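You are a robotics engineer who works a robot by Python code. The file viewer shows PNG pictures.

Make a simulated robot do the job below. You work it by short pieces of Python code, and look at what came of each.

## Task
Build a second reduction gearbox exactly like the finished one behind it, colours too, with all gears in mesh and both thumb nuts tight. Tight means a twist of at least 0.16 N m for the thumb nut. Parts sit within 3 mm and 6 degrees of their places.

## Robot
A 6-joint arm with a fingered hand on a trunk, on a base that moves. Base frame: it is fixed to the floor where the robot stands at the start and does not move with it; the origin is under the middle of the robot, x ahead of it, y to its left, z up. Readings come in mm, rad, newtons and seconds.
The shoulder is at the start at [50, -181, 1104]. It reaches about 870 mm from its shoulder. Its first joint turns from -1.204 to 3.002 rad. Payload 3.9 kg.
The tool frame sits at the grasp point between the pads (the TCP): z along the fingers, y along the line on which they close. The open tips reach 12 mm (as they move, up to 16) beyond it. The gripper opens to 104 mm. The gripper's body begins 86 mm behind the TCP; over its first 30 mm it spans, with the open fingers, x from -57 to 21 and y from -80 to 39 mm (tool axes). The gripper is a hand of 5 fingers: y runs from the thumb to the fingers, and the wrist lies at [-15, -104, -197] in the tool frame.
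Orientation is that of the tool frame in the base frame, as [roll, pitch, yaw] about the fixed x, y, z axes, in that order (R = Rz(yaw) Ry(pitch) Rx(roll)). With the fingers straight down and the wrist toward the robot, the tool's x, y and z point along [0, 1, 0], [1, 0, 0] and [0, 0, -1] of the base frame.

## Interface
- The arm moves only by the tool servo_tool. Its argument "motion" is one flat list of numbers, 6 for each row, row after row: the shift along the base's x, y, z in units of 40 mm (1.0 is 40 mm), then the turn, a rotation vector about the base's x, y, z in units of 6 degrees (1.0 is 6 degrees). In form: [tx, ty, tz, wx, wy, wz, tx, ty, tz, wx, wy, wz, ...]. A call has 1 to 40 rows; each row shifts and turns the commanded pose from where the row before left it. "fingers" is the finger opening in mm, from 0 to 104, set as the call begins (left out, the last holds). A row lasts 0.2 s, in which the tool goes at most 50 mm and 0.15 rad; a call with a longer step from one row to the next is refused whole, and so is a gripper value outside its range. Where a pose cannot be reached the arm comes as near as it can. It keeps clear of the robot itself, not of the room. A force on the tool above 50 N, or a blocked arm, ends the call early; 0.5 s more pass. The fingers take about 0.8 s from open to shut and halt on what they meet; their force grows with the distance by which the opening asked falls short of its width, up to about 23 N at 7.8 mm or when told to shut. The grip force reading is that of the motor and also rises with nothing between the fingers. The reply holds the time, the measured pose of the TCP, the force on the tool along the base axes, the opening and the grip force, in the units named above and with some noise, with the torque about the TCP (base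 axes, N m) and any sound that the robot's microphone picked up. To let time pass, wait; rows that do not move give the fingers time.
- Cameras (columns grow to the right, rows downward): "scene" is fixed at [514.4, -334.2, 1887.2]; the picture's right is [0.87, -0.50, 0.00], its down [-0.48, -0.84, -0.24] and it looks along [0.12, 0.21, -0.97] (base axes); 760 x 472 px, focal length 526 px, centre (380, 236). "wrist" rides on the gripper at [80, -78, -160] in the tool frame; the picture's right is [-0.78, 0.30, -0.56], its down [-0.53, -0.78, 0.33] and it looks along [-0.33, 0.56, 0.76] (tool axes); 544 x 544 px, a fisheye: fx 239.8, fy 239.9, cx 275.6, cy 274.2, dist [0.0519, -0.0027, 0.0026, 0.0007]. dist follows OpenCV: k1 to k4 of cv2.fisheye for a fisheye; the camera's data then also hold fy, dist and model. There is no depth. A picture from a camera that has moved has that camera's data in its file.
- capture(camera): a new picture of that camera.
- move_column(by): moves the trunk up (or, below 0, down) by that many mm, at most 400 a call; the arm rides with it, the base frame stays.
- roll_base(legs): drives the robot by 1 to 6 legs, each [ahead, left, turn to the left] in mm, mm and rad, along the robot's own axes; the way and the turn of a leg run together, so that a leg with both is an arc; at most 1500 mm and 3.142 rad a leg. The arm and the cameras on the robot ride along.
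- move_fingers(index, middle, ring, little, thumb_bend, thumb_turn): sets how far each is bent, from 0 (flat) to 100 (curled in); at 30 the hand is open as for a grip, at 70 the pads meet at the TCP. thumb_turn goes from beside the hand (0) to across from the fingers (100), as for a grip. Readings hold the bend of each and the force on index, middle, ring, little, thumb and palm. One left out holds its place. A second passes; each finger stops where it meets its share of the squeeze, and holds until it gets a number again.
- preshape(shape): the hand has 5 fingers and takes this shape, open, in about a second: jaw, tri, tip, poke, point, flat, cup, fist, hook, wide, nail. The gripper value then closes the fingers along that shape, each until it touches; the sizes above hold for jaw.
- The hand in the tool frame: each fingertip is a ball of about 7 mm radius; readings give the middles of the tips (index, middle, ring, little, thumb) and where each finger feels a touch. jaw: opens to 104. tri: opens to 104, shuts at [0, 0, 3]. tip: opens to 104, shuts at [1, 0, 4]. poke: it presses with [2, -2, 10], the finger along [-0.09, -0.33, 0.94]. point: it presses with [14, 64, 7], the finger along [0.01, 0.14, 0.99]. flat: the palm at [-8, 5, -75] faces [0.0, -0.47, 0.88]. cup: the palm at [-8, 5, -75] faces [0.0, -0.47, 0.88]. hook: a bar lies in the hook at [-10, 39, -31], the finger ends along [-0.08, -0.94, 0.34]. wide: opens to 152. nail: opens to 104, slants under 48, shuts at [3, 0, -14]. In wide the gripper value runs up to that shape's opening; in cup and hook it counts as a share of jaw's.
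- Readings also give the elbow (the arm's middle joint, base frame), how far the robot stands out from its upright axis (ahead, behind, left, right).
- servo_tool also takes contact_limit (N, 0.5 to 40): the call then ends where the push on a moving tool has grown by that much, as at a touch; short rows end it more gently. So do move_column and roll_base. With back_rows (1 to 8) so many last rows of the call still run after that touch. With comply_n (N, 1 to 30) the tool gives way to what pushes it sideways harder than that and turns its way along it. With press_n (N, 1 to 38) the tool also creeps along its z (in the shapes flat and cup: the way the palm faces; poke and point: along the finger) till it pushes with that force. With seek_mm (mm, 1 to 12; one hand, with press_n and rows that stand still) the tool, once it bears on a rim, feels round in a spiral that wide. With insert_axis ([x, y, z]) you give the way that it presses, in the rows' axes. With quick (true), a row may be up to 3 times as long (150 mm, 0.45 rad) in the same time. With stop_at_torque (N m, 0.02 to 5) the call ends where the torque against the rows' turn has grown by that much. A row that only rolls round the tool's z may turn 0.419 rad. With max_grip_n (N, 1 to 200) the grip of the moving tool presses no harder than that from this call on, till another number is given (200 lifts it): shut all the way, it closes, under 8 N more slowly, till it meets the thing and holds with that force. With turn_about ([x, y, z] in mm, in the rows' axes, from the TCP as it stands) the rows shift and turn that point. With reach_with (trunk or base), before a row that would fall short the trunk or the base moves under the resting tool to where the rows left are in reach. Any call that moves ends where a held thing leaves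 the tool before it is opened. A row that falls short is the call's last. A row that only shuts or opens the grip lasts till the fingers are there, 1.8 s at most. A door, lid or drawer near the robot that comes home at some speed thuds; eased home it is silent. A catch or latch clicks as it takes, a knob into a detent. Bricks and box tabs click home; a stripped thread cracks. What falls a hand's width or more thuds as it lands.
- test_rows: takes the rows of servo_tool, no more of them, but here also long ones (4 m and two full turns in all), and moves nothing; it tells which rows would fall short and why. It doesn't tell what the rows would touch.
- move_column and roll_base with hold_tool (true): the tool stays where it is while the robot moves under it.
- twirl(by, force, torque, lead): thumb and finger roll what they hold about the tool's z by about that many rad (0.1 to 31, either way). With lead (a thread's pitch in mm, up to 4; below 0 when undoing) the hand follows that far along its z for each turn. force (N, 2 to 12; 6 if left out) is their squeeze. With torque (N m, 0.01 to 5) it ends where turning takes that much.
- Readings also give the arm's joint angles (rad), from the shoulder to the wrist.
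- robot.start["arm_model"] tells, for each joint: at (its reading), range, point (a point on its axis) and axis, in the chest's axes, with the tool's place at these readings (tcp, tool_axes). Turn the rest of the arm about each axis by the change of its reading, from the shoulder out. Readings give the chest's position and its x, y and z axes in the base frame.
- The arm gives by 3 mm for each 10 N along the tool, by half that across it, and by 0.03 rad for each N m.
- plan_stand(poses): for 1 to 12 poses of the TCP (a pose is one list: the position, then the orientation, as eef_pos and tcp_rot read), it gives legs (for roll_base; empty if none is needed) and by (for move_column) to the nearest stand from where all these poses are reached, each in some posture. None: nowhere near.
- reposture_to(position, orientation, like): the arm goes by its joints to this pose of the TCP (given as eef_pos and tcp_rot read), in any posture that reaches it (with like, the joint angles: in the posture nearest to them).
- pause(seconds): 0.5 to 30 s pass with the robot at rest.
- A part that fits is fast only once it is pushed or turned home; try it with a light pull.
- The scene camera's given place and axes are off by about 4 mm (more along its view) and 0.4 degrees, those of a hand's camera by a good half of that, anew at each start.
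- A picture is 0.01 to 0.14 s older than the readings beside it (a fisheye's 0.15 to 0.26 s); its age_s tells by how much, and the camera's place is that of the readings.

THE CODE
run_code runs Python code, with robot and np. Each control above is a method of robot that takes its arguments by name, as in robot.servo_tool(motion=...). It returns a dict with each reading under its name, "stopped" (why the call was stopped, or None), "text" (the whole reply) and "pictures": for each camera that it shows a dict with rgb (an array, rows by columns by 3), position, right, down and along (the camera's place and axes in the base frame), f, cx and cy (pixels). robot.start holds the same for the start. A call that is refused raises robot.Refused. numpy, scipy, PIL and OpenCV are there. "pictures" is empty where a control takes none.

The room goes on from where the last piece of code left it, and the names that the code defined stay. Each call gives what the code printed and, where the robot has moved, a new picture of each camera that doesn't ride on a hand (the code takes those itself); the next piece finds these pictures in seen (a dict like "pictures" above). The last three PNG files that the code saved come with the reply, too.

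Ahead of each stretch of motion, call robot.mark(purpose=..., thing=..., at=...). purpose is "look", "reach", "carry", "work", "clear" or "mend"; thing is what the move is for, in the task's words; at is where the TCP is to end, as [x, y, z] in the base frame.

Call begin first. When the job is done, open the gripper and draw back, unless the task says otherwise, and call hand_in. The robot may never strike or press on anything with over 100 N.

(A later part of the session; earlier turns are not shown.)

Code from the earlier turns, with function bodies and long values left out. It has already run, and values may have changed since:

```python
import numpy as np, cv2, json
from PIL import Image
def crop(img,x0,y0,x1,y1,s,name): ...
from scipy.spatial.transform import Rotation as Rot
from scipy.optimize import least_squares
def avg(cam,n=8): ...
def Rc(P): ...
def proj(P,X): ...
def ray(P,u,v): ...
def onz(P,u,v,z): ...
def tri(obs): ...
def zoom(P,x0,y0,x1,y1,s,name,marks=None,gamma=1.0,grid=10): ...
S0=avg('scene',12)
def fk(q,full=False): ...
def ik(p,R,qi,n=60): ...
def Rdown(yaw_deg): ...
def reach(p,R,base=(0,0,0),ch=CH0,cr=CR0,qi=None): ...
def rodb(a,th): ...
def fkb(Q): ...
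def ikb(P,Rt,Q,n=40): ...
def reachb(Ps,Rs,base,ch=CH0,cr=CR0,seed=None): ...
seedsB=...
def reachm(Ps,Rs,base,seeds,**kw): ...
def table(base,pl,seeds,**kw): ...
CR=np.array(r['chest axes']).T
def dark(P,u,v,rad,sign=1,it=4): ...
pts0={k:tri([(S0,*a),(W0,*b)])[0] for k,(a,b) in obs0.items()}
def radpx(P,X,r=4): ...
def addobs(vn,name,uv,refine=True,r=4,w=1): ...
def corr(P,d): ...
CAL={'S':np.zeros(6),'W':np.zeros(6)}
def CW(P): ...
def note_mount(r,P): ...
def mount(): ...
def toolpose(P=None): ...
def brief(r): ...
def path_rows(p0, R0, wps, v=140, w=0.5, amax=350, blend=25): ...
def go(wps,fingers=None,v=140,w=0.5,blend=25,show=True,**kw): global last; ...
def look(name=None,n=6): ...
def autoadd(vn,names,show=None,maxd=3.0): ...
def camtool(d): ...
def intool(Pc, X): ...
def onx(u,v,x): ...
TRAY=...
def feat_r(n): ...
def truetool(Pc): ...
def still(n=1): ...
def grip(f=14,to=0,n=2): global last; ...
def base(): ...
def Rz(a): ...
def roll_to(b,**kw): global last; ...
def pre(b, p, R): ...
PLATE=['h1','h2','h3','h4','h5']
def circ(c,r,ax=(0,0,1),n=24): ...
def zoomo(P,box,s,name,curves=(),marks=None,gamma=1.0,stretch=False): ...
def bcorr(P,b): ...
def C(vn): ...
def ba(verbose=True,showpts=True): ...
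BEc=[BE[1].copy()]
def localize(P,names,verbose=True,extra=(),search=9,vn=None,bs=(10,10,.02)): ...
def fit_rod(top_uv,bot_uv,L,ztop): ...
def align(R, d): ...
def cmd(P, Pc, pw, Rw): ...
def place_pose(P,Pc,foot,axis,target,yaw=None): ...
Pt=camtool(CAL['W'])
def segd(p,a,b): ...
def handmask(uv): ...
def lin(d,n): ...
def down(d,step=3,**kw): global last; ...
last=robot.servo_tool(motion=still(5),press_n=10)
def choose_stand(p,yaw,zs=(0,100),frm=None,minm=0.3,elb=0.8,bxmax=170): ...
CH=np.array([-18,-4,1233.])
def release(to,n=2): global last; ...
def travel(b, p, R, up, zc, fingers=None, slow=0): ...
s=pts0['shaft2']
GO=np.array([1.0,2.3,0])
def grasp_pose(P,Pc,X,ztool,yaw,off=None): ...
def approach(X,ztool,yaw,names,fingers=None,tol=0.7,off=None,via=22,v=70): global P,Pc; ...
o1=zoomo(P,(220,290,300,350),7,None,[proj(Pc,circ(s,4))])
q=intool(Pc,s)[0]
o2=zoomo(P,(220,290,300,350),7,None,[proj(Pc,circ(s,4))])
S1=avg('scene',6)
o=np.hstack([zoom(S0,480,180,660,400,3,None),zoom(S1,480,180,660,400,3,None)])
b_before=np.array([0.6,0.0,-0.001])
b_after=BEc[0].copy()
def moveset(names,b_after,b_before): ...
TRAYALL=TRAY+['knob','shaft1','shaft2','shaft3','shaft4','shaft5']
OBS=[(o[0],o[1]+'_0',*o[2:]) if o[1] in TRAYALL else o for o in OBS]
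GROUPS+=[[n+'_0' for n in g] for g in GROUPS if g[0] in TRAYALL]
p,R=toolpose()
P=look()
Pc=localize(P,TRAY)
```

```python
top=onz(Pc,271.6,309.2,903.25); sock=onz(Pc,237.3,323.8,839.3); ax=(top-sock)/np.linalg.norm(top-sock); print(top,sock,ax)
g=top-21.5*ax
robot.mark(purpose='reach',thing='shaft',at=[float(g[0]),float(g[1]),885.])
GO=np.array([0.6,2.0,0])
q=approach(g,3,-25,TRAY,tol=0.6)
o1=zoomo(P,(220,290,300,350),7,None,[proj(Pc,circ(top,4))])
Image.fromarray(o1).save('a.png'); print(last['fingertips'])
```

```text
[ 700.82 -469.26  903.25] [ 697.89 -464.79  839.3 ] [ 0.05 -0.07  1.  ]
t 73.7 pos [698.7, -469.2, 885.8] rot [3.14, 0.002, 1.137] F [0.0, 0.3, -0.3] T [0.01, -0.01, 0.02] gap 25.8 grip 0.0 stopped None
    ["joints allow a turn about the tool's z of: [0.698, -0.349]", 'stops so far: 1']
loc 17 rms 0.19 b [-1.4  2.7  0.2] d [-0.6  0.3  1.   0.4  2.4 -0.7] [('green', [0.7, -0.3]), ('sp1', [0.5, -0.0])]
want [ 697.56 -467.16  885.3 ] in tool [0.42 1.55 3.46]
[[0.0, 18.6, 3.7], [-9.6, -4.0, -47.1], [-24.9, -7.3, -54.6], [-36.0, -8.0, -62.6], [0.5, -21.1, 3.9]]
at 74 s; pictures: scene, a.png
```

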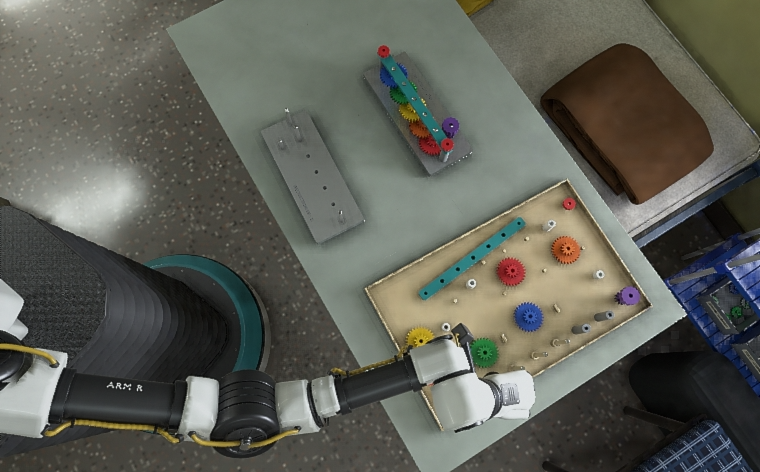

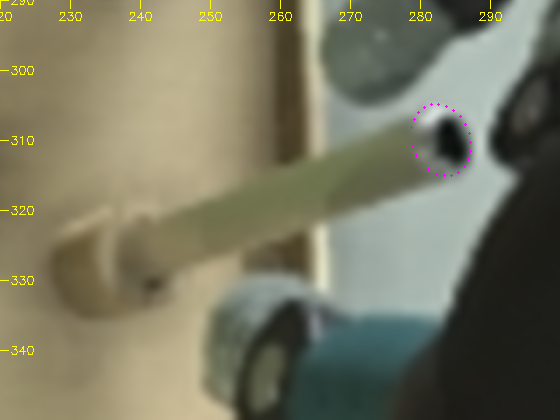

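```python
grip(6)
P=look(); Pc=localize(P,TRAY); print(intool(Pc,[top,g]))
o2=zoomo(P,(220,290,300,350),7,None,[proj(Pc,circ(top,4))])
Image.fromarray(np.hstack([o1,o2])).save('a.png')
```

```text
t 75.6 pos [698.5, -468.7, 885.6] rot [3.14, 0.002, 1.137] F [0.0, 0.2, 0.1] T [-0.02, 0.0, -0.03] gap 5.1 grip 6.1 stopped None
    ['mean force: [-0.09, -0.06, 0.05]', 'touch: [[1.2, 3.4, 3.7], -, -, -, [-0.4, -4.8, 3.2]]', "joints allow a turn about the tool's z of: [0.698, -0.349]", 'stops so far: 1']
   tips [1.2, 7.7, 4.0] [0.1, -10.2, 3.5] [5.1, 0.0, 0.0, 0.1, 5.0, 0.1] [-0.09, -0.06, 0.05]
loc 18 rms 0.20 b [-0.6  1.4 -0.2] d [-0.3  0.2  0.4  0.5  1.7 -0.2] [('green', [0.8, -0.2]), ('sp1', [0.6, 0.1])]
[[ -0.16   2.62 -17.54]
 [  0.83   1.1    3.89]]
at 76 s; pictures: scene, a.png
```

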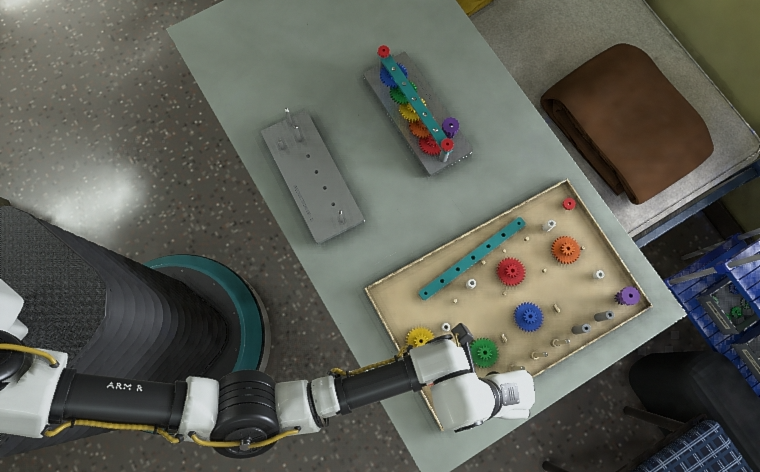

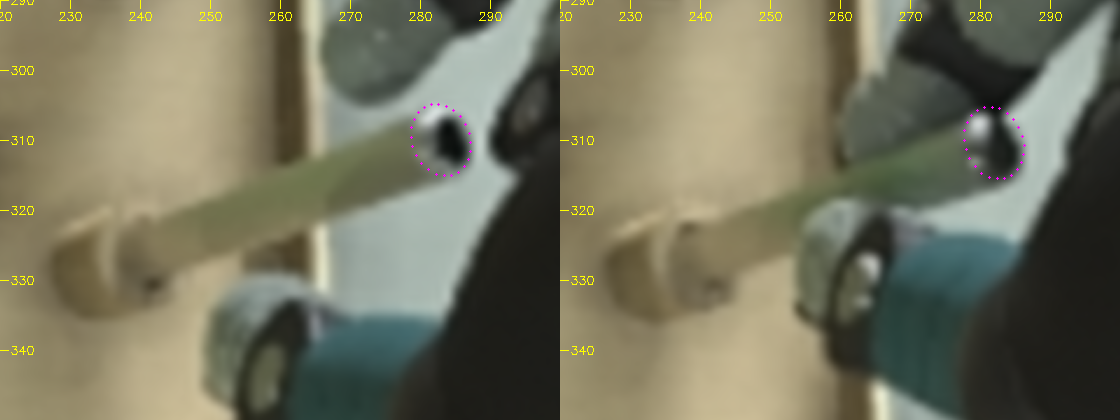

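```python
GO=np.array([0.7,1.8,0])
ztop=intool(Pc,top)[0][2]
def stand_ok(cand,p,yaw,zs,minm):
    cand=np.atleast_2d(np.array(cand,float)); ok=np.ones(len(cand),bool); mm=np.ones(len(cand))*9
    for dz in zs:
        Rb=Rot.from_euler('z',cand[:,2:3]).as_matrix(); d=np.array(p)+[0,0,dz]-np.c_[cand[:,:2],np.zeros(len(cand))]
        Pr=np.einsum('nji,nj->ni',Rb,d); Rr=Rb.transpose(0,2,1)@Rdown(yaw)
        Q,e,m,pts=reachb(Pr,Rr,(0,0,0),ch=CH,cr=CR,seed=seedsB[0])
        el=np.einsum('nij,nj->ni',Rb,pts[:,2])+np.c_[cand[:,:2],np.zeros(len(cand))]
        ok&=(e<1)&(m>minm)&(Q[:,2]>0.8)&((el[:,2]>985)|((el[:,0]<400)&(el[:,2]>915)))&(Q[:,1]<1.05)&(np.abs(Q[:,4])>0.8); mm=np.minimum(mm,np.where(e<1,m,-1))
    return ok,mm,Q,el
def plate_stand(p,yaw,zs=(0,110),minm=0.15):
    c=base(); ok,mm,Q,el=stand_ok(c,p,yaw,zs,minm)
    if ok[0]: print('stay, margin',mm,Q,el); return None
    cand=np.array([(bx,by,h) for bx in list(range(0,171,17))+[-20,-40] for by in range(-150,91,20) for h in np.arange(0.11,0.95,0.07) if not (bx<0 and h>0.43)])
    ok,mm,Q,el=stand_ok(cand,p,yaw,zs,max(minm,0.2))
    cost=np.hypot(cand[:,0]-c[0],cand[:,1]-c[1])+450*np.abs(cand[:,2]-c[2])
    i=np.where(ok)[0][cost[ok].argmin()]; print('stand',cand[i],'margin %.2f'%mm[i],Q[i],el[i]); return tuple(cand[i])
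for k in PLATE:
    for y in (0,-15): print(k,y,end=' '); plate_stand(pts0[k]+[0,0,45],y)
```

```text
h1 0 stand [ 0.   90.    0.46] margin 0.21 [ 0.71 -0.19  1.64 -0.47 -1.71  0.32] [273.17  92.96 996.75]
h1 -15 stand [ 0.   70.    0.53] margin 0.21 [ 0.73 -0.19  1.56 -0.64 -1.75  0.59] [ 276.93   94.53 1001.84]
h2 0 stand [-20.    70.     0.39] margin 0.20 [ 0.76 -0.2   1.55 -0.43 -1.66  0.3 ] [ 260.87   60.67 1007.83]
h2 -15 stand [ 0.   70.    0.46] margin 0.20 [ 0.71 -0.2   1.61 -0.61 -1.75  0.53] [272.56  75.08 997.72]
h3 0 stay, margin [0.23] [[ 0.7  -0.17  1.68 -0.4  -1.72  0.26]] [[269.37  32.83 992.71]]
h3 -15 stay, margin [0.18] [[ 0.72 -0.22  1.6  -0.6  -1.72  0.48]] [[ 265.59   50.12 1000.33]]
h4 0 stay, margin [0.23] [[ 0.66 -0.06  1.77 -0.3  -1.77  0.26]] [[276.56  -2.5  981.27]]
h4 -15 stay, margin [0.23] [[ 0.68 -0.13  1.69 -0.51 -1.77  0.45]] [[272.44  19.37 987.91]]
h5 0 stay, margin [0.19] [[ 0.62  0.07  1.85 -0.17 -1.82  0.28]] [[282.54 -45.64 972.55]]
h5 -15 stay, margin [0.19] [[ 0.65 -0.01  1.77 -0.4  -1.82  0.44]] [[279.12 -18.07 977.54]]
at 76 s; pictures: none, as the robot has not moved
```

```python
def carry(X,yaw,b,zc=995,slow=28,zend=None,v=180):
    # lift, then take the tool over X (world) at the height zend
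    p0,R0=toolpose()
    if slow: go([(p0+[0,0,slow],R0)],v=45,show=False); p0,R0=toolpose()
    X=np.array([X[0],X[1],zc])
    if b is None:
        wps=[(np.r_[p0[:2],zc],R0),(X,Rdown(yaw))]
        if zend: wps.append((np.r_[X[:2],zend],Rdown(yaw)))
        go(wps,v=v,blend=25)
    else:
        pp,Rp=pre(b,X,Rdown(yaw)); go([(np.r_[p0[:2],zc],R0),(pp,Rp)],v=v,blend=25)
        if last['stopped']: return
        roll_to(b)
h=pts0['h2']; b_=plate_stand(h+[0,0,45],10,minm=0.12)
robot.mark(purpose='carry',thing='shaft',at=[float(h[0]),float(h[1]),885.])
carry(h,10,b_,zend=925)
P=look(); Pc=localize(P,['h2','h3','h4','h5','mnutA'])
zoomo(P,(215,290,300,350),14,'a.png',[proj(Pc,circ(h,4.2))],stretch=(5,99));
zoomo(P,(150,250,350,410),5,'b.png',[proj(Pc,circ(pts0[k],4.2)) for k in PLATE]+[proj(Pc,circ(pts0['h1']+[0,0,64],4))]);
```

```text
stay, margin [0.18] [[ 0.73 -0.22  1.63 -0.35 -1.68  0.14]] [[ 267.76   50.12 1002.06]]
t 83.0 pos [608.2, 118.0, 925.7] rot [3.141, -0.001, 1.741] F [-0.1, 0.3, 0.4] T [-0.01, 0.0, 0.01] gap 5.1 grip 6.0 stopped None
    ['touch: [[1.0, 2.3, 4.2], -, -, -, [0.2, -5.1, 3.0]]', "joints allow a turn about the tool's z of: [0.175, -1.92]", 'stops so far: 1']
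loc ['h2', 'h3', 'h4', 'h5', 'mnutA'] rms 0.04 b [ 0.6 -2.1 -1.5] d [ 0.2 -0.1 -0.3  1.9  1.   0.9] []
at 83 s; pictures: scene, a.png, b.png
```

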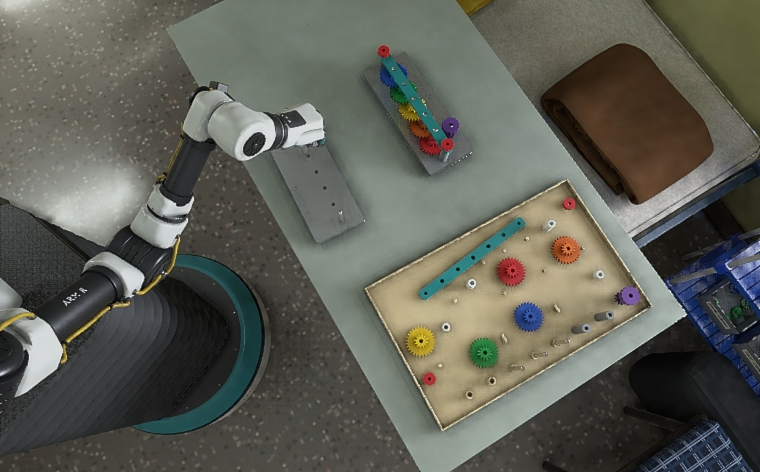

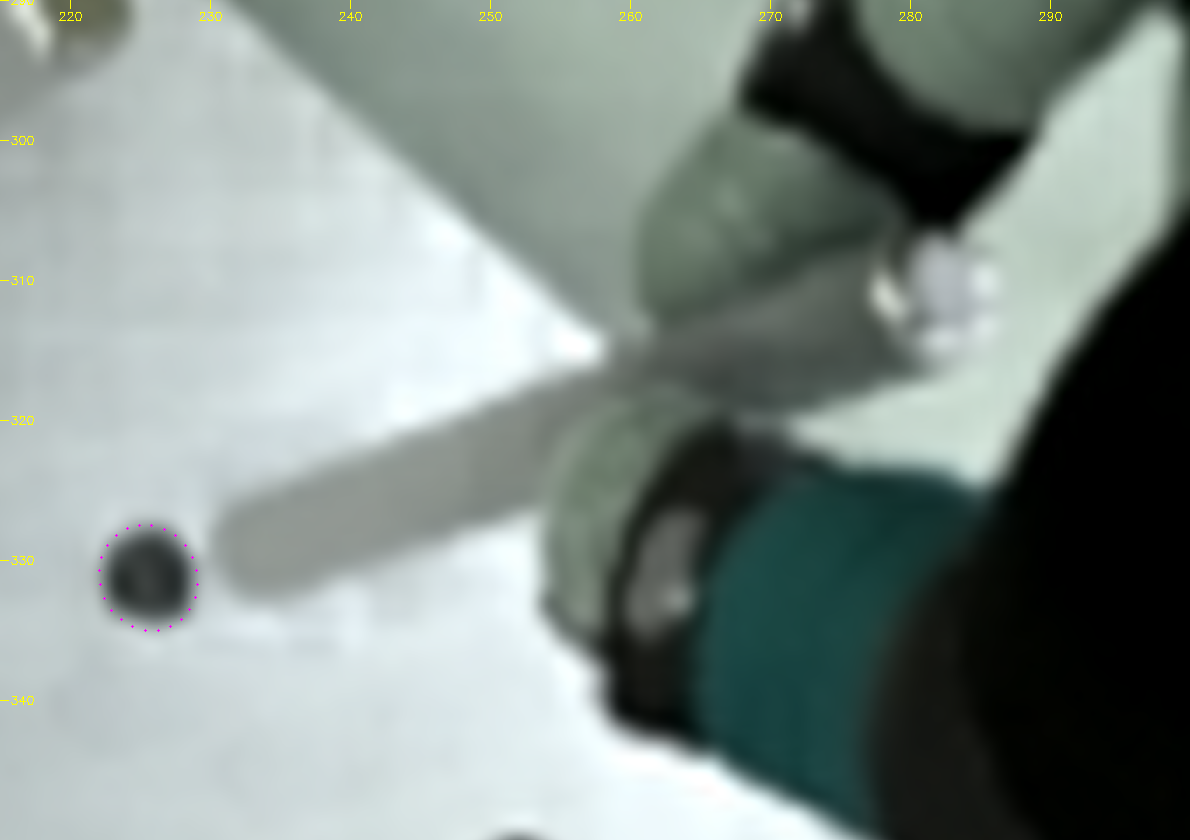

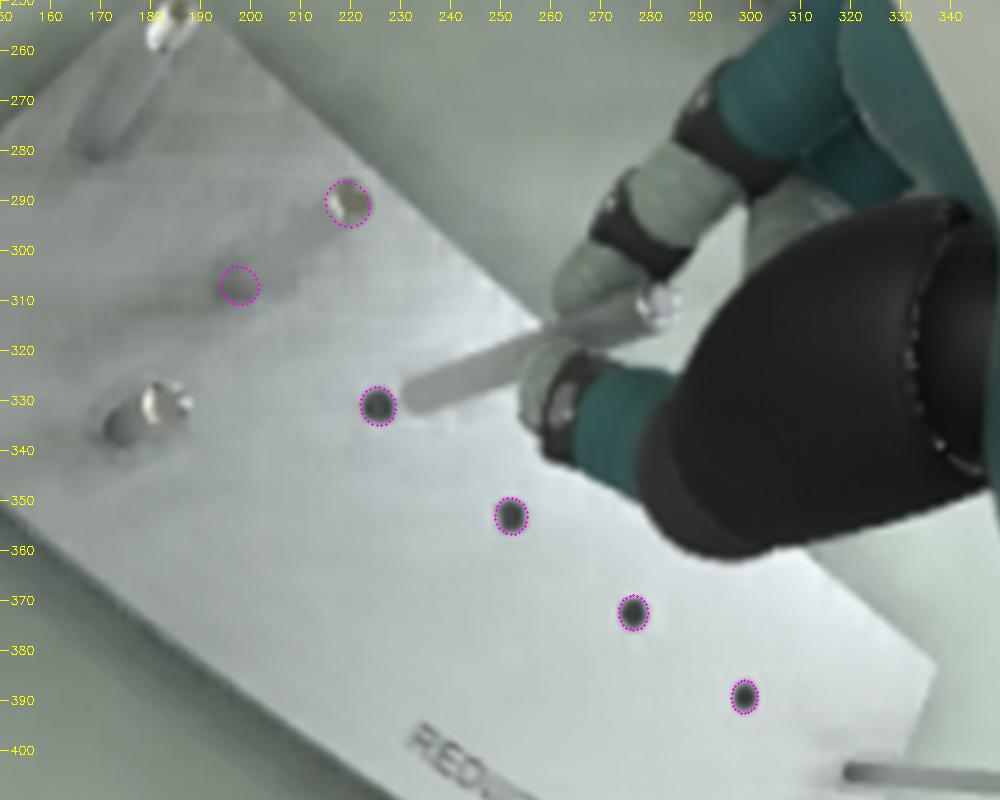

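```python
from scipy.ndimage import map_coordinates
def samp(img,uv):
    return np.stack([map_coordinates(img[:,:,c],[uv[...,1],uv[...,0]],order=3,mode='nearest',prefilter=False) for c in range(3)],-1)
def edge_off(P,uv,nrm,rng=2.0):
    img=P['rgb'].astype(float)
    t=np.arange(-rng-0.5,rng+0.51,0.125); prof=samp(img,uv[:,None,:]+t[None,:,None]*nrm[:,None,:])
    g=np.linalg.norm(prof[:,8:]-prof[:,:-8],axis=2); tt=t[4:-4]
    i=g.argmax(1); return tt[i],g.max(1),(i>0)&(i<len(tt)-1)
def cyl_sil(Pcam,a,b,r,srange=(0,1),ns=10,arcs=('b',),rc=None,na=9):
    # silhouette points of a cylinder a->b with outward image normals
    d=(b-a)/np.linalg.norm(b-a); out=[]; ctr=[]
    for s in np.linspace(*srange,ns):
        c=a+s*(b-a); v=c-Pcam['position']; e=np.cross(d,v); e/=np.linalg.norm(e)
        out+=[c+r*e,c-r*e]; ctr+=[c,c]
    for k in arcs:
        c=b if k=='b' else a; v=c-Pcam['position']; e=np.cross(d,v); e/=np.linalg.norm(e); f=np.cross(e,d); f*=np.sign(f@v)*(-1 if k=='b' else 1)
        for t in np.linspace(0.25,np.pi-0.25,na):
            out.append(c+(rc or r)*(np.cos(t)*e+np.sin(t)*f)); ctr.append(c)
    uv=proj(Pcam,out); n=uv-proj(Pcam,ctr); return uv,n/np.linalg.norm(n,axis=1)[:,None]
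def fit_shaft(P,top_uv,bot_uv,ztop,L=80,r=4):
    Pt=camtool(CAL['W'])
    def ends(x):
        a=np.r_[x[:2],ztop]; d=np.array([x[2],x[3],1.]); d/=np.linalg.norm(d); return a,a+L*d
    x=least_squares(lambda x:np.r_[proj(Pt,ends(x)[0])[0]-top_uv,proj(Pt,ends(x)[1])[0]-bot_uv],[0,0,0,0]).x
    def sil(x):
        a,b=ends(x); return cyl_sil(Pt,a,b-(b-a)/L*0.7,r,(0.62,0.95),8,rc=r-0.1)
    for it in range(3):
        uv,n=sil(x); t,gm,ok=edge_off(P,uv,n,1.5); ok&=gm>4; tg=uv+t[:,None]*n
        s=least_squares(lambda y:np.r_[(((sil(y[:4])[0]+y[4]*n-tg)*n).sum(1))[ok]/0.2,(proj(Pt,ends(y[:4])[0])[0]-top_uv)/0.3,y[4]/0.2],np.r_[x,0],loss='soft_l1',x_scale=[1,1,.01,.01,1]); x=s.x[:4]
    a,b=ends(x); print('shaft top',a,'foot',b,'tilt',np.degrees(x[2:4]),'n',ok.sum(),'rms %.2f'%(np.sqrt((s.fun[:-3]**2).mean())*0.2),'bias %.2f'%s.x[4],'foot px',proj(Pt,b)[0])
    return a,b,[tg[ok],proj(Pt,circ(a,r,b-a))]
a,b,cv_=fit_shaft(P,[281.8,311.2],[233.5,329.5],ztop)
o1=zoomo(P,(220,295,295,345),8,None,cv_,stretch=(5,99))
pc,Rw=place_pose(P,Pc,b,b-a,h+[0,0,7]); go([(pc,Rw)],v=50)
P=look(); Pc=localize(P,['h3','h4','h5','mnutA'])
pt,Rt=truetool(Pc); print('foot-hole',pt+Rt@b-h,'axis',100*Rt@(b-a)/80)
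o2=zoomo(P,(220,295,295,345),8,None,cv_+[proj(Pc,circ(h,4.2))],stretch=(5,99))
Image.fromarray(np.hstack([o1,o2])).save('a.png')
```

```text
shaft top [ -0.03   1.98 -17.54] foot [ 2.45 -2.23 62.32] tilt [ 1.78 -3.02] n 23 rms 0.13 bias -0.08 foot px [233.04 329.44]
t 84.0 pos [606.4, 119.5, 910.2] rot [3.094, 0.027, 1.741] F [0.5, 0.3, -0.9] T [0.0, 0.01, -0.02] gap 4.5 grip 5.9 stopped None
    ['touch: [[1.8, 3.7, 4.7], -, -, -, [-0.7, -4.6, 2.6]]', "joints allow a turn about the tool's z of: [0.0, -2.269]", 'stops so far: 1']
loc ['h3', 'h4', 'h5', 'mnutA'] rms 0.05 b [ 0.2 -1.5 -1.8] d [-0.3  0.2  0.3 -0.9 -2.1  0.2] []
foot-hole [-0.27  0.3   8.7 ] axis [  -0.77    0.43 -100.  ]
at 84 s; pictures: scene, a.png
```

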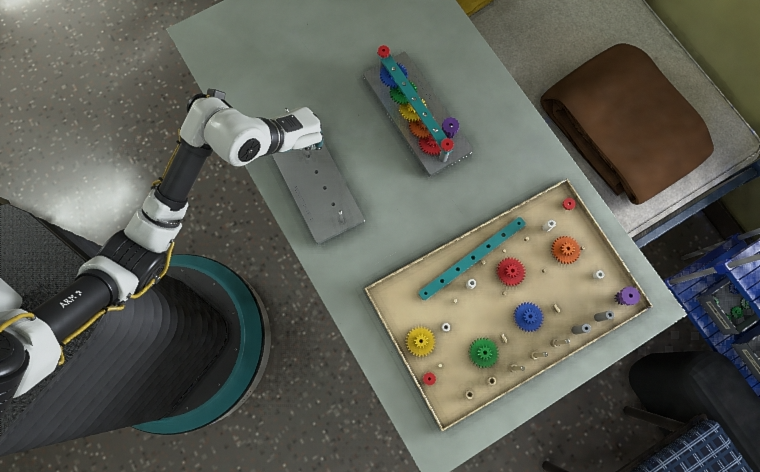

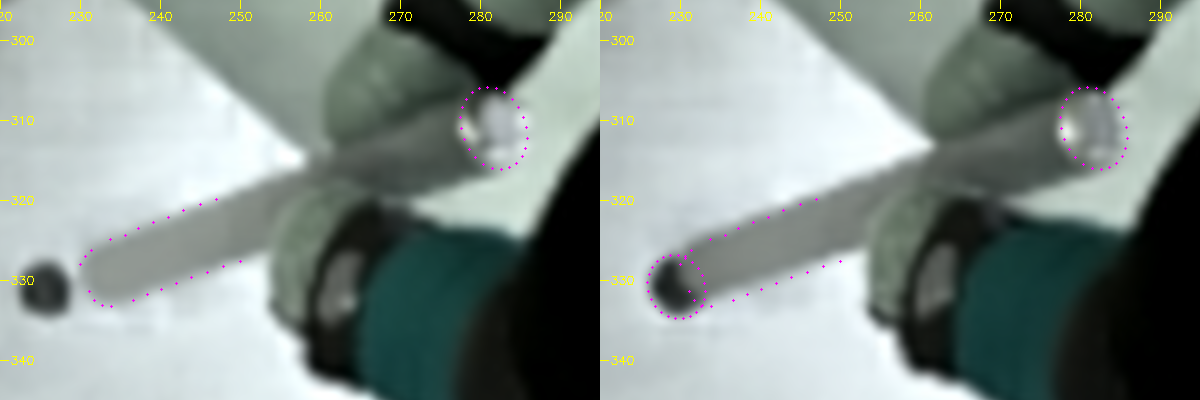

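```python
def insert(foot,axis,target,depth,hover=4,limit=4,step=3):
    global last
    pc,Rw=place_pose(P,Pc,foot,axis,np.array(target)+[0,0,hover]); p0,R0=toolpose(P)
    n=int(np.ceil((hover+depth+4)/step))
    rows=path_rows(p0,R0,[(pc,Rw)],v=30)+lin([0,0,-(hover+depth+4)],n)
    last=robot.servo_tool(motion=rows,contact_limit=limit); brief(last)
    p1,_=toolpose(); sunk=pc[2]-hover-p1[2]; print('sunk %.1f of %.1f'%(sunk,depth),'xy drift',(p1-pc)[:2]); return sunk
a,b,cv_=fit_shaft(P,[281.8,311.0],proj(Pt,b)[0],ztop)
pt,Rt=truetool(Pc); print('foot-hole',pt+Rt@b-h)
sunk=insert(b,b-a,h,16,limit=3)
P=look(); Pc=localize(P,['h3','h4','h5','mnutA'])
zoomo(P,(215,290,300,350),8,'a.png',[proj(Pc,circ(h+[0,0,64],4)),proj(Pc,circ(h,4.2))],stretch=(5,99));
```

```text
shaft top [ -0.17   2.13 -17.54] foot [ 3.06 -1.45 62.32] tilt [ 2.32 -2.56] n 23 rms 0.34 bias -0.12 foot px [232.71 328.54]
foot-hole [0.4  1.04 8.71]
t 85.8 pos [608.6, 119.1, 896.9] rot [3.094, 0.024, 1.74] F [-0.7, -0.6, -1.0] T [0.01, -0.01, 0.01] gap 4.5 grip 5.9 stopped None
    ['touch: [[0.9, 3.2, 4.4], -, -, -, [0.1, -5.0, 2.9]]', "out of reach, approached as far as the arm can: row 8 (row 8: the arm would meet the robot's body; short by 4.0 mm and 0.0 rad)", "joints allow a turn about the tool's z of: [0.0, -2.269]", 'stops so far: 1']
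sunk 5.2 of 16.0 xy drift [0.23 0.11]
loc ['h3', 'h4', 'h5', 'mnutA'] rms 0.04 b [ 1.6 -1.7 -0. ] d [-0.2  0.1  0.2  0.2 -1.4  0.7] []
at 86 s; pictures: scene, a.png
```

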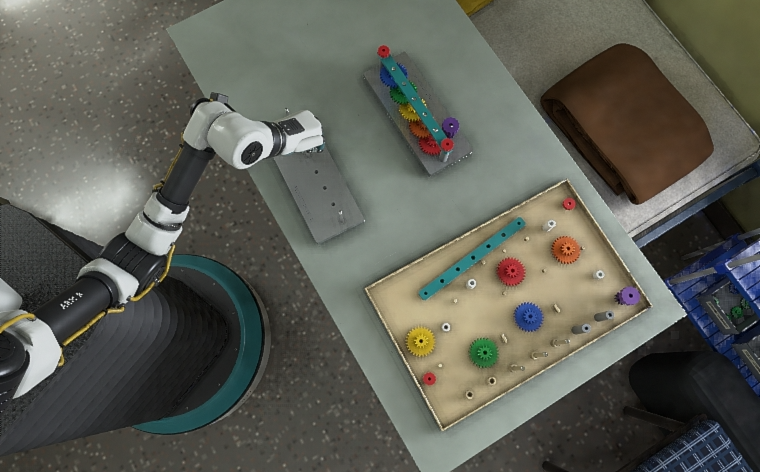

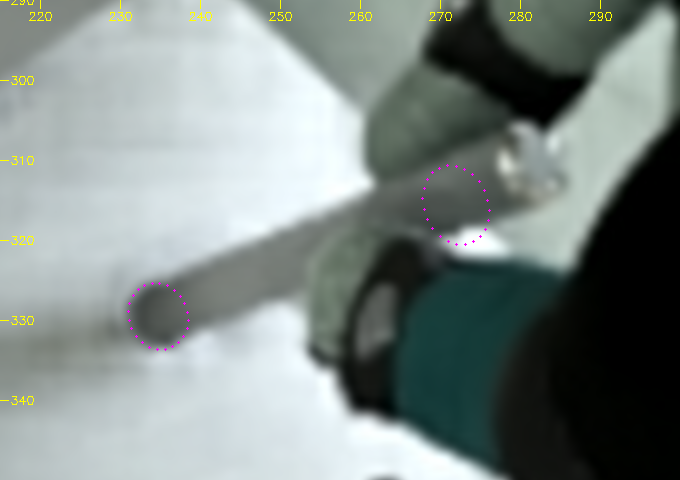

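```python
p0,R0=toolpose(); pt,Rt=truetool(Pc); off_=(h-pt)*[1,1,0]; print(off_,last['joint angles'])
def turn_rows(deg,dz,n): return [0,0,dz/n/40,0,0,deg/n/6]*n
rows=turn_rows(12,-3,3)+turn_rows(3,-12,4)
print(robot.test_rows(motion=rows)['text'])
```

```text
[-0.45  0.87 -0.  ] [0.529, -0.234, 0.0, 1.588, -0.396, -1.4, 0.18]
every row is in reach
fingertips at the last pose, as now bent (base frame): [[615.0, 124.0, 879.0], [606.0, 111.0, 941.0], [611.0, 96.0, 948.0], [615.0, 84.0, 953.0], [599.0, 115.0, 879.0]]
at 86 s; pictures: scene
```

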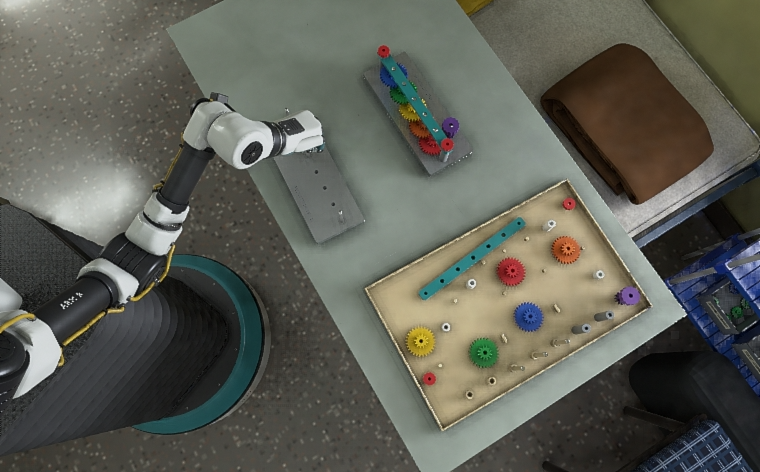

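```python
last=robot.servo_tool(motion=[float(x) for x in rows],contact_limit=3); brief(last)
P=look(); Pc=localize(P,['h3','h4','h5','mnutA'])
pt,Rt=truetool(Pc); print('foot-hole',pt+Rt@b-h,last['joint angles'])
zoomo(P,(215,290,300,350),8,'a.png',[proj(Pc,circ(h+[0,0,64],4)),proj(Pc,circ(h,4.2))],stretch=(5,99));
```

```text
t 88.0 pos [607.9, 119.8, 886.4] rot [3.094, 0.022, 1.991] F [-0.8, -1.0, 1.0] T [-0.01, 0.05, 0.02] gap 4.6 grip 6.5 stopped stopped in row 7: the force on the tool changed by as much as was asked; the commanded pose now lies on the row's line, as far along as the tool got
    ['touch: [[0.9, 3.3, 3.2], -, -, -, [-0.2, -5.6, 2.9]]', "joints allow a turn about the tool's z of: [0.175, -2.094]", 'stops so far: 1', "stopped in row 7: the force on the tool changed by as much as was asked; the commanded pose now lies on the row's line, as far along as the tool got"]
loc ['h3', 'h4', 'h5', 'mnutA'] rms 0.06 b [ 2.7 -2.6 -0.5] d [ 0.2 -0.1 -0.2 -0.1  0.6 -0.3] []
foot-hole [  3.02   0.86 -15.97] [0.513, -0.159, 0.0, 1.623, -0.157, -1.4, -0.045]
at 88 s; pictures: scene, a.png
```

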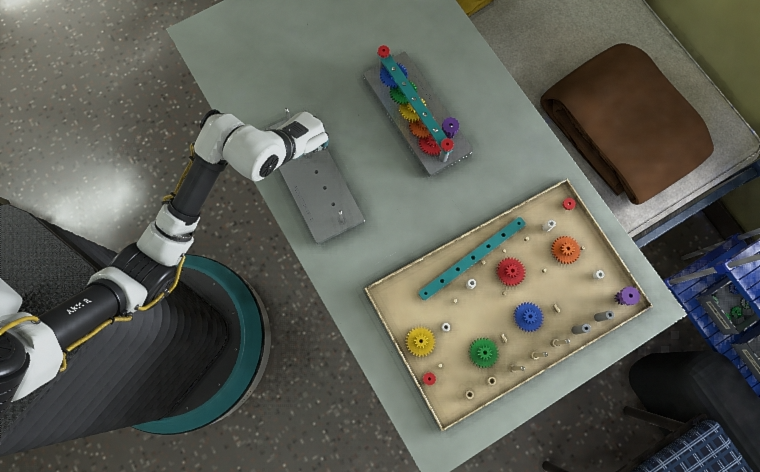

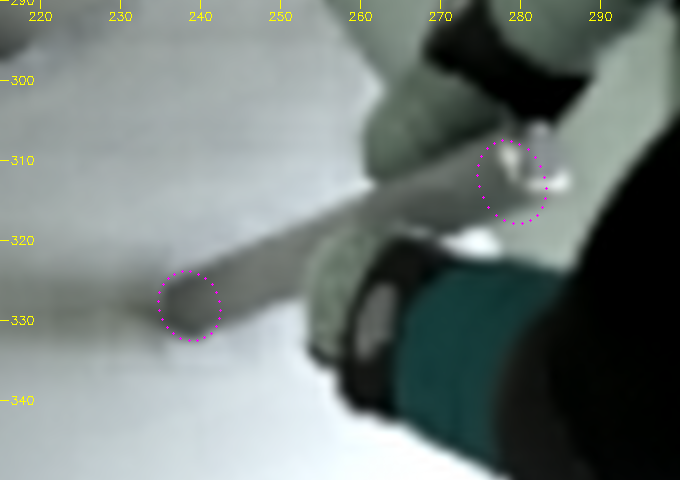

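```python
robot.mark(purpose='clear',thing='shaft',at=[608,119,945])
release(26)
P=look(); Pc=localize(P,['h3','h4','h5','mnutA'])
o1=zoomo(P,(215,290,300,350),7,None,[proj(Pc,circ(h+[0,0,64],4)),proj(Pc,circ(h,4.2))],stretch=(5,99));
Image.fromarray(o1).save('a.png')
def chk(rows):
    t=robot.test_rows(motion=rows)['text']
    if not t.startswith('every row'): print('TEST:',t); return False
    return True
def go(wps,fingers=None,v=140,w=0.5,blend=25,show=True,**kw):
    global last
    p0,R0=toolpose()
    rows=path_rows(p0,R0,wps,v=v,w=w,blend=blend)
    if not chk(rows): raise RuntimeError('not in reach')
    if fingers is not None: kw['fingers']=fingers
    last=robot.servo_tool(motion=rows,**kw)
    if show or last['stopped']: brief(last)
    if last['stopped'] and 'contact_limit' not in kw: raise RuntimeError('stopped')
    return last
s=pts0['shaft3']; print(stand_ok(base(),s-[0,0,18],-25,(0,100),0.3))
for n in ['shaft3','shaft4','shaft5']:
    for y in (-25,-15): print(n,y,end=' '); choose_stand(pts0[n]-[0,0,18],y,frm=base(),elb=0.65)
```

```text
t 89.7 pos [607.8, 119.4, 887.1] rot [3.094, 0.022, 1.991] F [-0.1, -0.5, -1.0] T [-0.01, -0.01, 0.01] gap 26.4 grip 0.1 stopped None
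    ['mean force: [-0.14, -0.05, 0.45]', "joints allow a turn about the tool's z of: [0.175, -2.094]", 'stops so far: 1']
loc ['h4', 'h5'] rms 0.02 b [-0.2 -1.9 -0.7] d [-0.1  0.1  0.1  0.1 -0.5  0.4] []
(array([False]), array([-1.]), array([[ 1.44,  0.8 ,  0.09,  0.14, -0.89, -0.04]]), array([[ 376.68, -245.16, 1167.75]]))
shaft3 -25 stand [34.   30.    0.39] margin 0.71
shaft3 -15 stand [34.   30.    0.39] margin 0.66
shaft4 -25 stand [68.    0.    0.39] margin 0.69
shaft4 -15 stand [68.    0.    0.39] margin 0.66
shaft5 -25 stand [119.     0.     0.39] margin 0.72
shaft5 -15 stand [119.     0.     0.39] margin 0.70
at 90 s; pictures: scene, a.png
```

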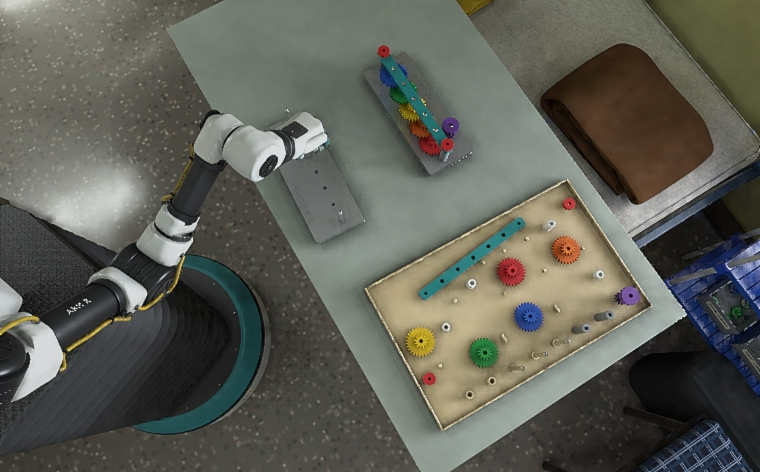

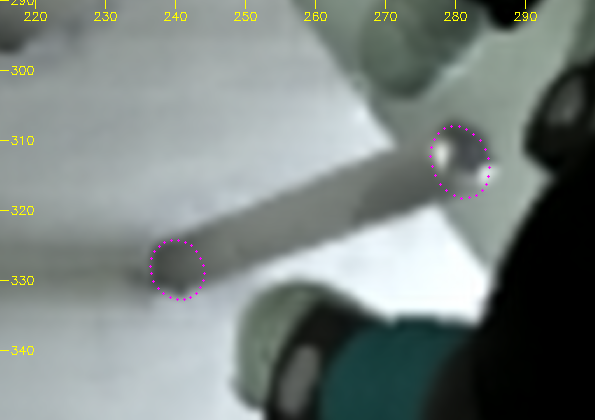

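```python
def stand_ok(cand,p,yaw,zs,minm,elb=0.7):
    cand=np.atleast_2d(np.array(cand,float)); ok=np.ones(len(cand),bool); mm=np.ones(len(cand))*9
    for dz in zs:
        Rb=Rot.from_euler('z',cand[:,2:3]).as_matrix(); d=np.array(p)+[0,0,dz]-np.c_[cand[:,:2],np.zeros(len(cand))]
        Pr=np.einsum('nji,nj->ni',Rb,d); Rr=Rb.transpose(0,2,1)@Rdown(yaw)
        Q,e,m,pts=reachb(Pr,Rr,(0,0,0),ch=CH,cr=CR,seed=seedsB[0])
        el=np.einsum('nij,nj->ni',Rb,pts[:,2])+np.c_[cand[:,:2],np.zeros(len(cand))]
        ok&=(e<1)&(m>minm)&(Q[:,2]>elb)&((el[:,2]>985)|((el[:,0]<400)&(el[:,2]>915)))&(Q[:,1]<1.15)&(Q[:,1]>-0.13)&(np.abs(Q[:,4])>0.75); mm=np.minimum(mm,np.where(e<1,m,-1))
    return ok,mm,Q,el
CAND=np.array([(bx,by,h_) for bx in list(range(0,171,17))+[-20,-40] for by in range(-310,91,20) for h_ in np.arange(0.04,0.95,0.05) if not (bx<0 and (h_>0.43 or by<0))])
def bcost(A,c): return np.hypot(A[...,0]-c[...,0],A[...,1]-c[...,1])+450*np.abs(A[...,2]-c[...,2])
def plan2(pk,yk,pl_,yp,zk=(0,100),zp=(0,110),minm=0.12):
    # stands for a pick and its place: fewest and shortest drives
    c=base(); A=np.r_[[c],CAND]
    ok1=stand_ok(A,pk,yk,zk,minm)[0]; ok2=stand_ok(A,pl_,yp,zp,minm)[0]
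    i1=np.where(ok1)[0]; i2=np.where(ok2)[0]
    if not len(i1) or not len(i2): print('none',len(i1),len(i2)); return None
    c1=bcost(A[i1],c); c1+=150*(c1>0); c2=bcost(A[i1][:,None],A[i2][None]); c2+=150*(c2>0)
    tot=c1[:,None]+c2; i,j=np.unravel_index(tot.argmin(),tot.shape)
    b1=None if i1[i]==0 else tuple(float(x) for x in A[i1[i]]); b2=None if i2[j]==i1[i] else tuple(float(x) for x in A[i2[j]])
    print('pick stand',b1,'place stand',b2,'cost %.0f'%tot.min()); return b1,b2
for y in (0,15,25): plan2(s-[0,0,18],-25,pts0['h3']+[0,0,45],y)
```

```text
pick stand (51.0, 70.0, 0.43999999999999995) place stand (51.0, 90.0, 0.43999999999999995) cost 400
pick stand (51.0, 70.0, 0.43999999999999995) place stand None cost 230
pick stand (34.0, 30.0, 0.43999999999999995) place stand None cost 220
at 90 s; pictures: none, as the robot has not moved
```

```python
def travel(b,p,R,up,zc,fingers=None,slow=0,zend=None):
    p0,R0=toolpose(); pp,Rp=(np.array(p,float),R) if b is None else pre(b,p,R)
    wps=[(np.r_[p0[:2],max(p0[2]+up,zc)],R0)]
    if pp[2]<zc-3:
        wps+=[(np.r_[pp[:2],zc],Rp)]
        if b is None: wps+=[(pp,Rp)]
    else: wps+=[(pp,Rp)]
    go(wps,v=180,blend=25,fingers=fingers); print('   wanted',wps[-1][0])
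    if b is not None: roll_to(b)
b1,b2=plan2(s-[0,0,18],-25,pts0['h3']+[0,0,45],20)
robot.mark(purpose='reach',thing='shaft',at=[float(s[0]),float(s[1]),885.])
travel(b1,s+[0,0,45],Rdown(-25),55,948)
P=look(); Pc=localize(P,TRAY,vn='W8')
zoomo(P,(195,285,275,355),10,'a.png',[proj(Pc,circ(s,4)),proj(Pc,circ(s-[0,0,64],4))]); print(proj(Pc,[s,s-[0,0,64]]))
```

```text
pick stand (51.0, 50.0, 0.43999999999999995) place stand None cost 229
t 95.0 pos [665.1, -495.6, 946.0] rot [-3.135, 0.001, 1.087] F [-0.1, -0.5, 0.0] T [0.05, 0.02, -0.01] gap 26.4 grip 0.1 stopped None
    ["joints allow a turn about the tool's z of: [1.047, -0.524]", 'stops so far: 1']
   wanted [ 665.73 -493.42  948.27]
t 96.7 pos [746.1, -465.7, 945.9] rot [-3.136, 0.005, 1.138] F [-0.3, 0.0, 0.5] T [-0.05, -0.03, 0.01] gap 26.4 grip 0.1 stopped None
    ['stops so far: 1']
   base [52.0, 53.8, 0.44] want (51.0, 50.0, 0.43999999999999995)
loc 19 rms 0.20 b [ 1.3 -1.8 -2.5] d [-0.6  0.3  1.3 -0.  -2.8  1. ] [('green', [0.8, -0.3])]
[[245.3  324.53]
 [220.69 332.6 ]]
at 97 s; pictures: scene, a.png
```

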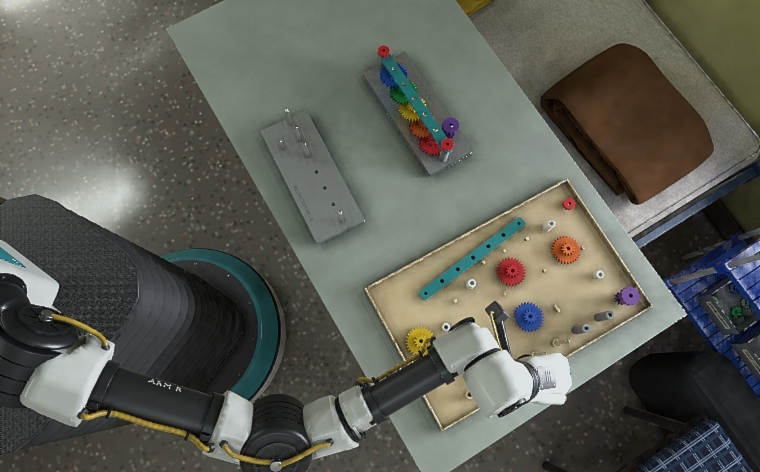

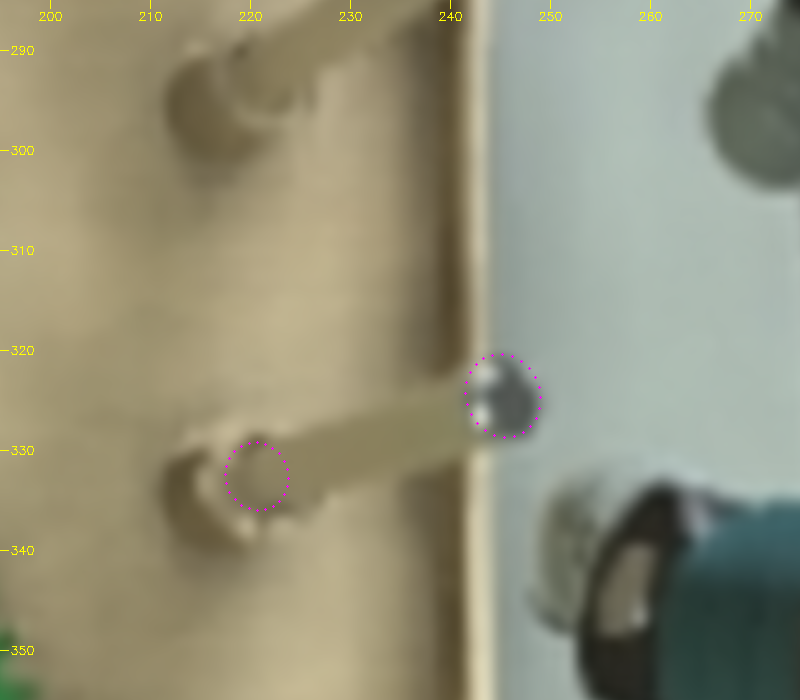

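```python
TRAY=[n for n in TRAY if n not in('green','sp1')]
def approach(X,ztool,yaw,names,fingers=None,tol=0.8,off=None,mid=10,v=70,via=22):
    global P,Pc
    o=(GO if off is None else np.array(off,float))
    pc,Rw=grasp_pose(P,Pc,X,ztool,yaw,off); p0,_=toolpose(P)
    if p0[2]>pc[2]+mid+4:
        wps=[(pc+[0,0,mid],Rw)] if p0[2]<pc[2]+mid+via+5 else [(pc+[0,0,mid+via],Rw),(pc+[0,0,mid],Rw)]
        go(wps,v=v,blend=8,fingers=fingers,show=False); fingers=None
        P=look(); Pc=localize(P,names); print('mid, in tool',intool(Pc,X)[0])
    for k in range(2):
        pc,Rw=grasp_pose(P,Pc,X,ztool,yaw,off); go([(pc,Rw)],v=40,fingers=fingers,show=False); fingers=None
        P=look(); Pc=localize(P,names); q=intool(Pc,X)[0]; print('in tool',q,'F',last['ft_force'],last['finger forces'])
        if np.hypot(*(q[:2]-o[:2]))<tol and abs(q[2]-ztool)<2.0: break
    return q
top=onz(Pc,245.3,324.8,903.25); g=top-[0,0,21.5]
q=approach(g,3,-25,TRAY)
o1=zoomo(P,(220,290,300,350),7,None,[proj(Pc,circ(top,4))])
if np.hypot(*(q[:2]-GO[:2]))<1.0:
    grip(6)
    P=look(); Pc=localize(P,TRAY); print(intool(Pc,[top,g])); ztop=intool(Pc,top)[0][2]
o2=zoomo(P,(220,290,300,350),7,None,[proj(Pc,circ(top,4))])
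Image.fromarray(np.hstack([o1,o2])).save('a.png')
```

```text
loc 14 rms 0.15 b [-0.6  0.7 -2.5] d [-0.2  0.1  0.2  1.2  0.2  0.7] []
mid, in tool [ 0.68  4.53 13.56]
loc 12 rms 0.17 b [ 0.8  1.1 -1.3] d [-0.5  0.2  0.8  1.3  0.2  0.9] []
in tool [0.59 1.1  3.65] F [-0.2, 0.0, 0.6] [0.1, 0.0, 0.0, 0.1, 0.0, 0.0]
t 101.6 pos [746.8, -465.9, 886.9] rot [3.14, 0.005, 1.139] F [-0.4, 0.2, -0.1] T [0.01, -0.02, 0.01] gap 2.6 grip 6.4 stopped None
    ['mean force: [-0.03, 0.07, 0.1]', 'touch: [[0.0, 4.2, 3.6], -, -, -, [-0.6, -3.3, 3.1]]', "joints allow a turn about the tool's z of: [0.873, -0.524]", 'stops so far: 1']
   tips [1.7, 8.4, 4.6] [0.2, -9.8, 2.9] [5.9, 0.0, 0.0, 0.0, 5.7, 0.0] [-0.03, 0.07, 0.1]
loc 14 rms 0.14 b [-1.   1.2 -0.7] d [-0.7  0.3  1.5  3.1  0.4  1.5] [('nut1', [-0.0, -0.5])]
[[  0.12   1.58 -17.55]
 [  0.17   1.48   3.95]]
at 102 s; pictures: scene, a.png
```

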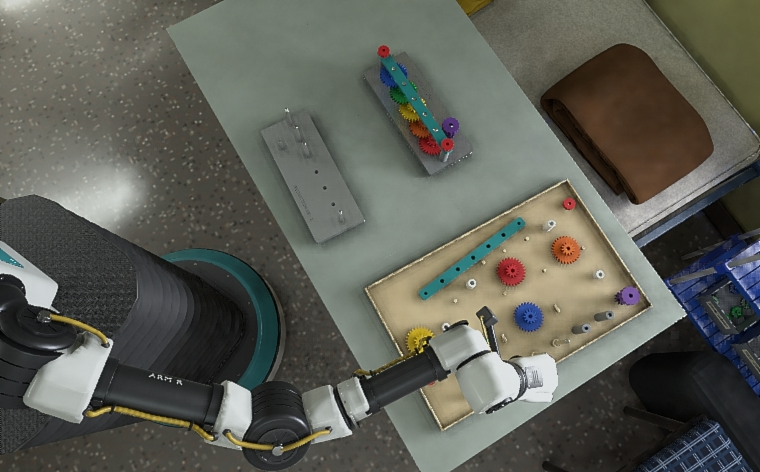

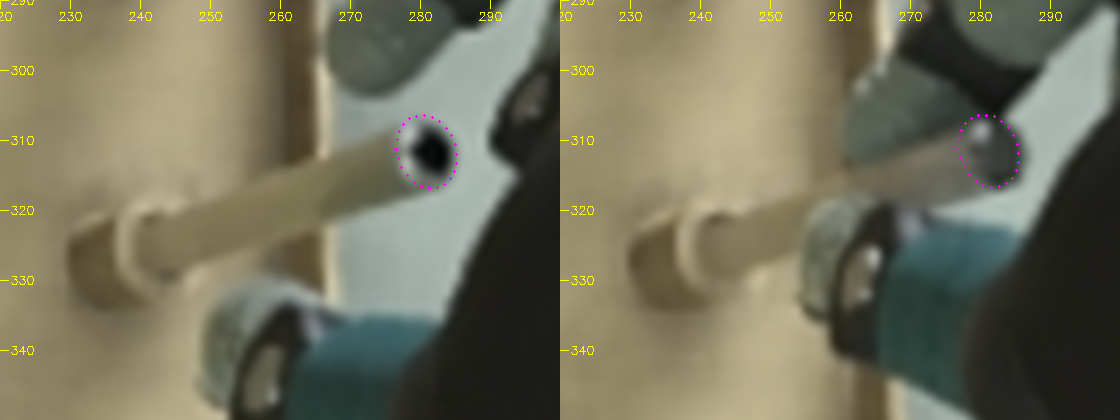

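```python
h=pts0['h3']
robot.mark(purpose='carry',thing='shaft',at=[float(h[0]),float(h[1]),885.])
carry(h,20,b2,zend=922)
P=look(); Pc=localize(P,['h3','h4','h5','mnutA'])
a,b,cv_=fit_shaft(P,[281.8,311.6],[235.5,327.5],ztop)
a,b,cv_=fit_shaft(P,[281.8,311.6],proj(Pt,b)[0],ztop)
pt,Rt=truetool(Pc); print('foot-hole',pt+Rt@b-h,'axis',100*Rt@(b-a)/80)
zoomo(P,(215,295,295,345),10,'a.png',cv_+[proj(Pc,circ(h,4.2))],stretch=(5,99));
```

```text
TEST: would fall short: row 6, 7, 8, 9, 10, 11, 12, 13, 14 (row 6: the arm can't take that pose from this posture; short by 9.0 mm and 0.017 rad; another posture of the arm reaches the last pose; with reach_with the robot looks for a place from which the rows are in reach)
fingertips at the last pose, as now bent (base frame): [[614.0, 82.0, 918.0], [608.0, 70.0, 981.0], [612.0, 53.0, 988.0], [614.0, 41.0, 993.0], [598.0, 75.0, 919.0]]
Traceback (most recent call last):
  File "code45", line 4, in <module>
    carry(h,20,b2,zend=922)
    ~~~~~^^^^^^^^^^^^^^^^^^
  File "code36", line 10, in carry
    go(wps,v=v,blend=25)
    ~~^^^^^^^^^^^^^^^^^^
  File "code41", line 15, in go
    if not chk(rows): raise RuntimeError('not in reach')
                      ^^^^^^^^^^^^^^^^^^^^^^^^^^^^^^^^^^
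RuntimeError: not in reach
at 103 s; pictures: scene
```

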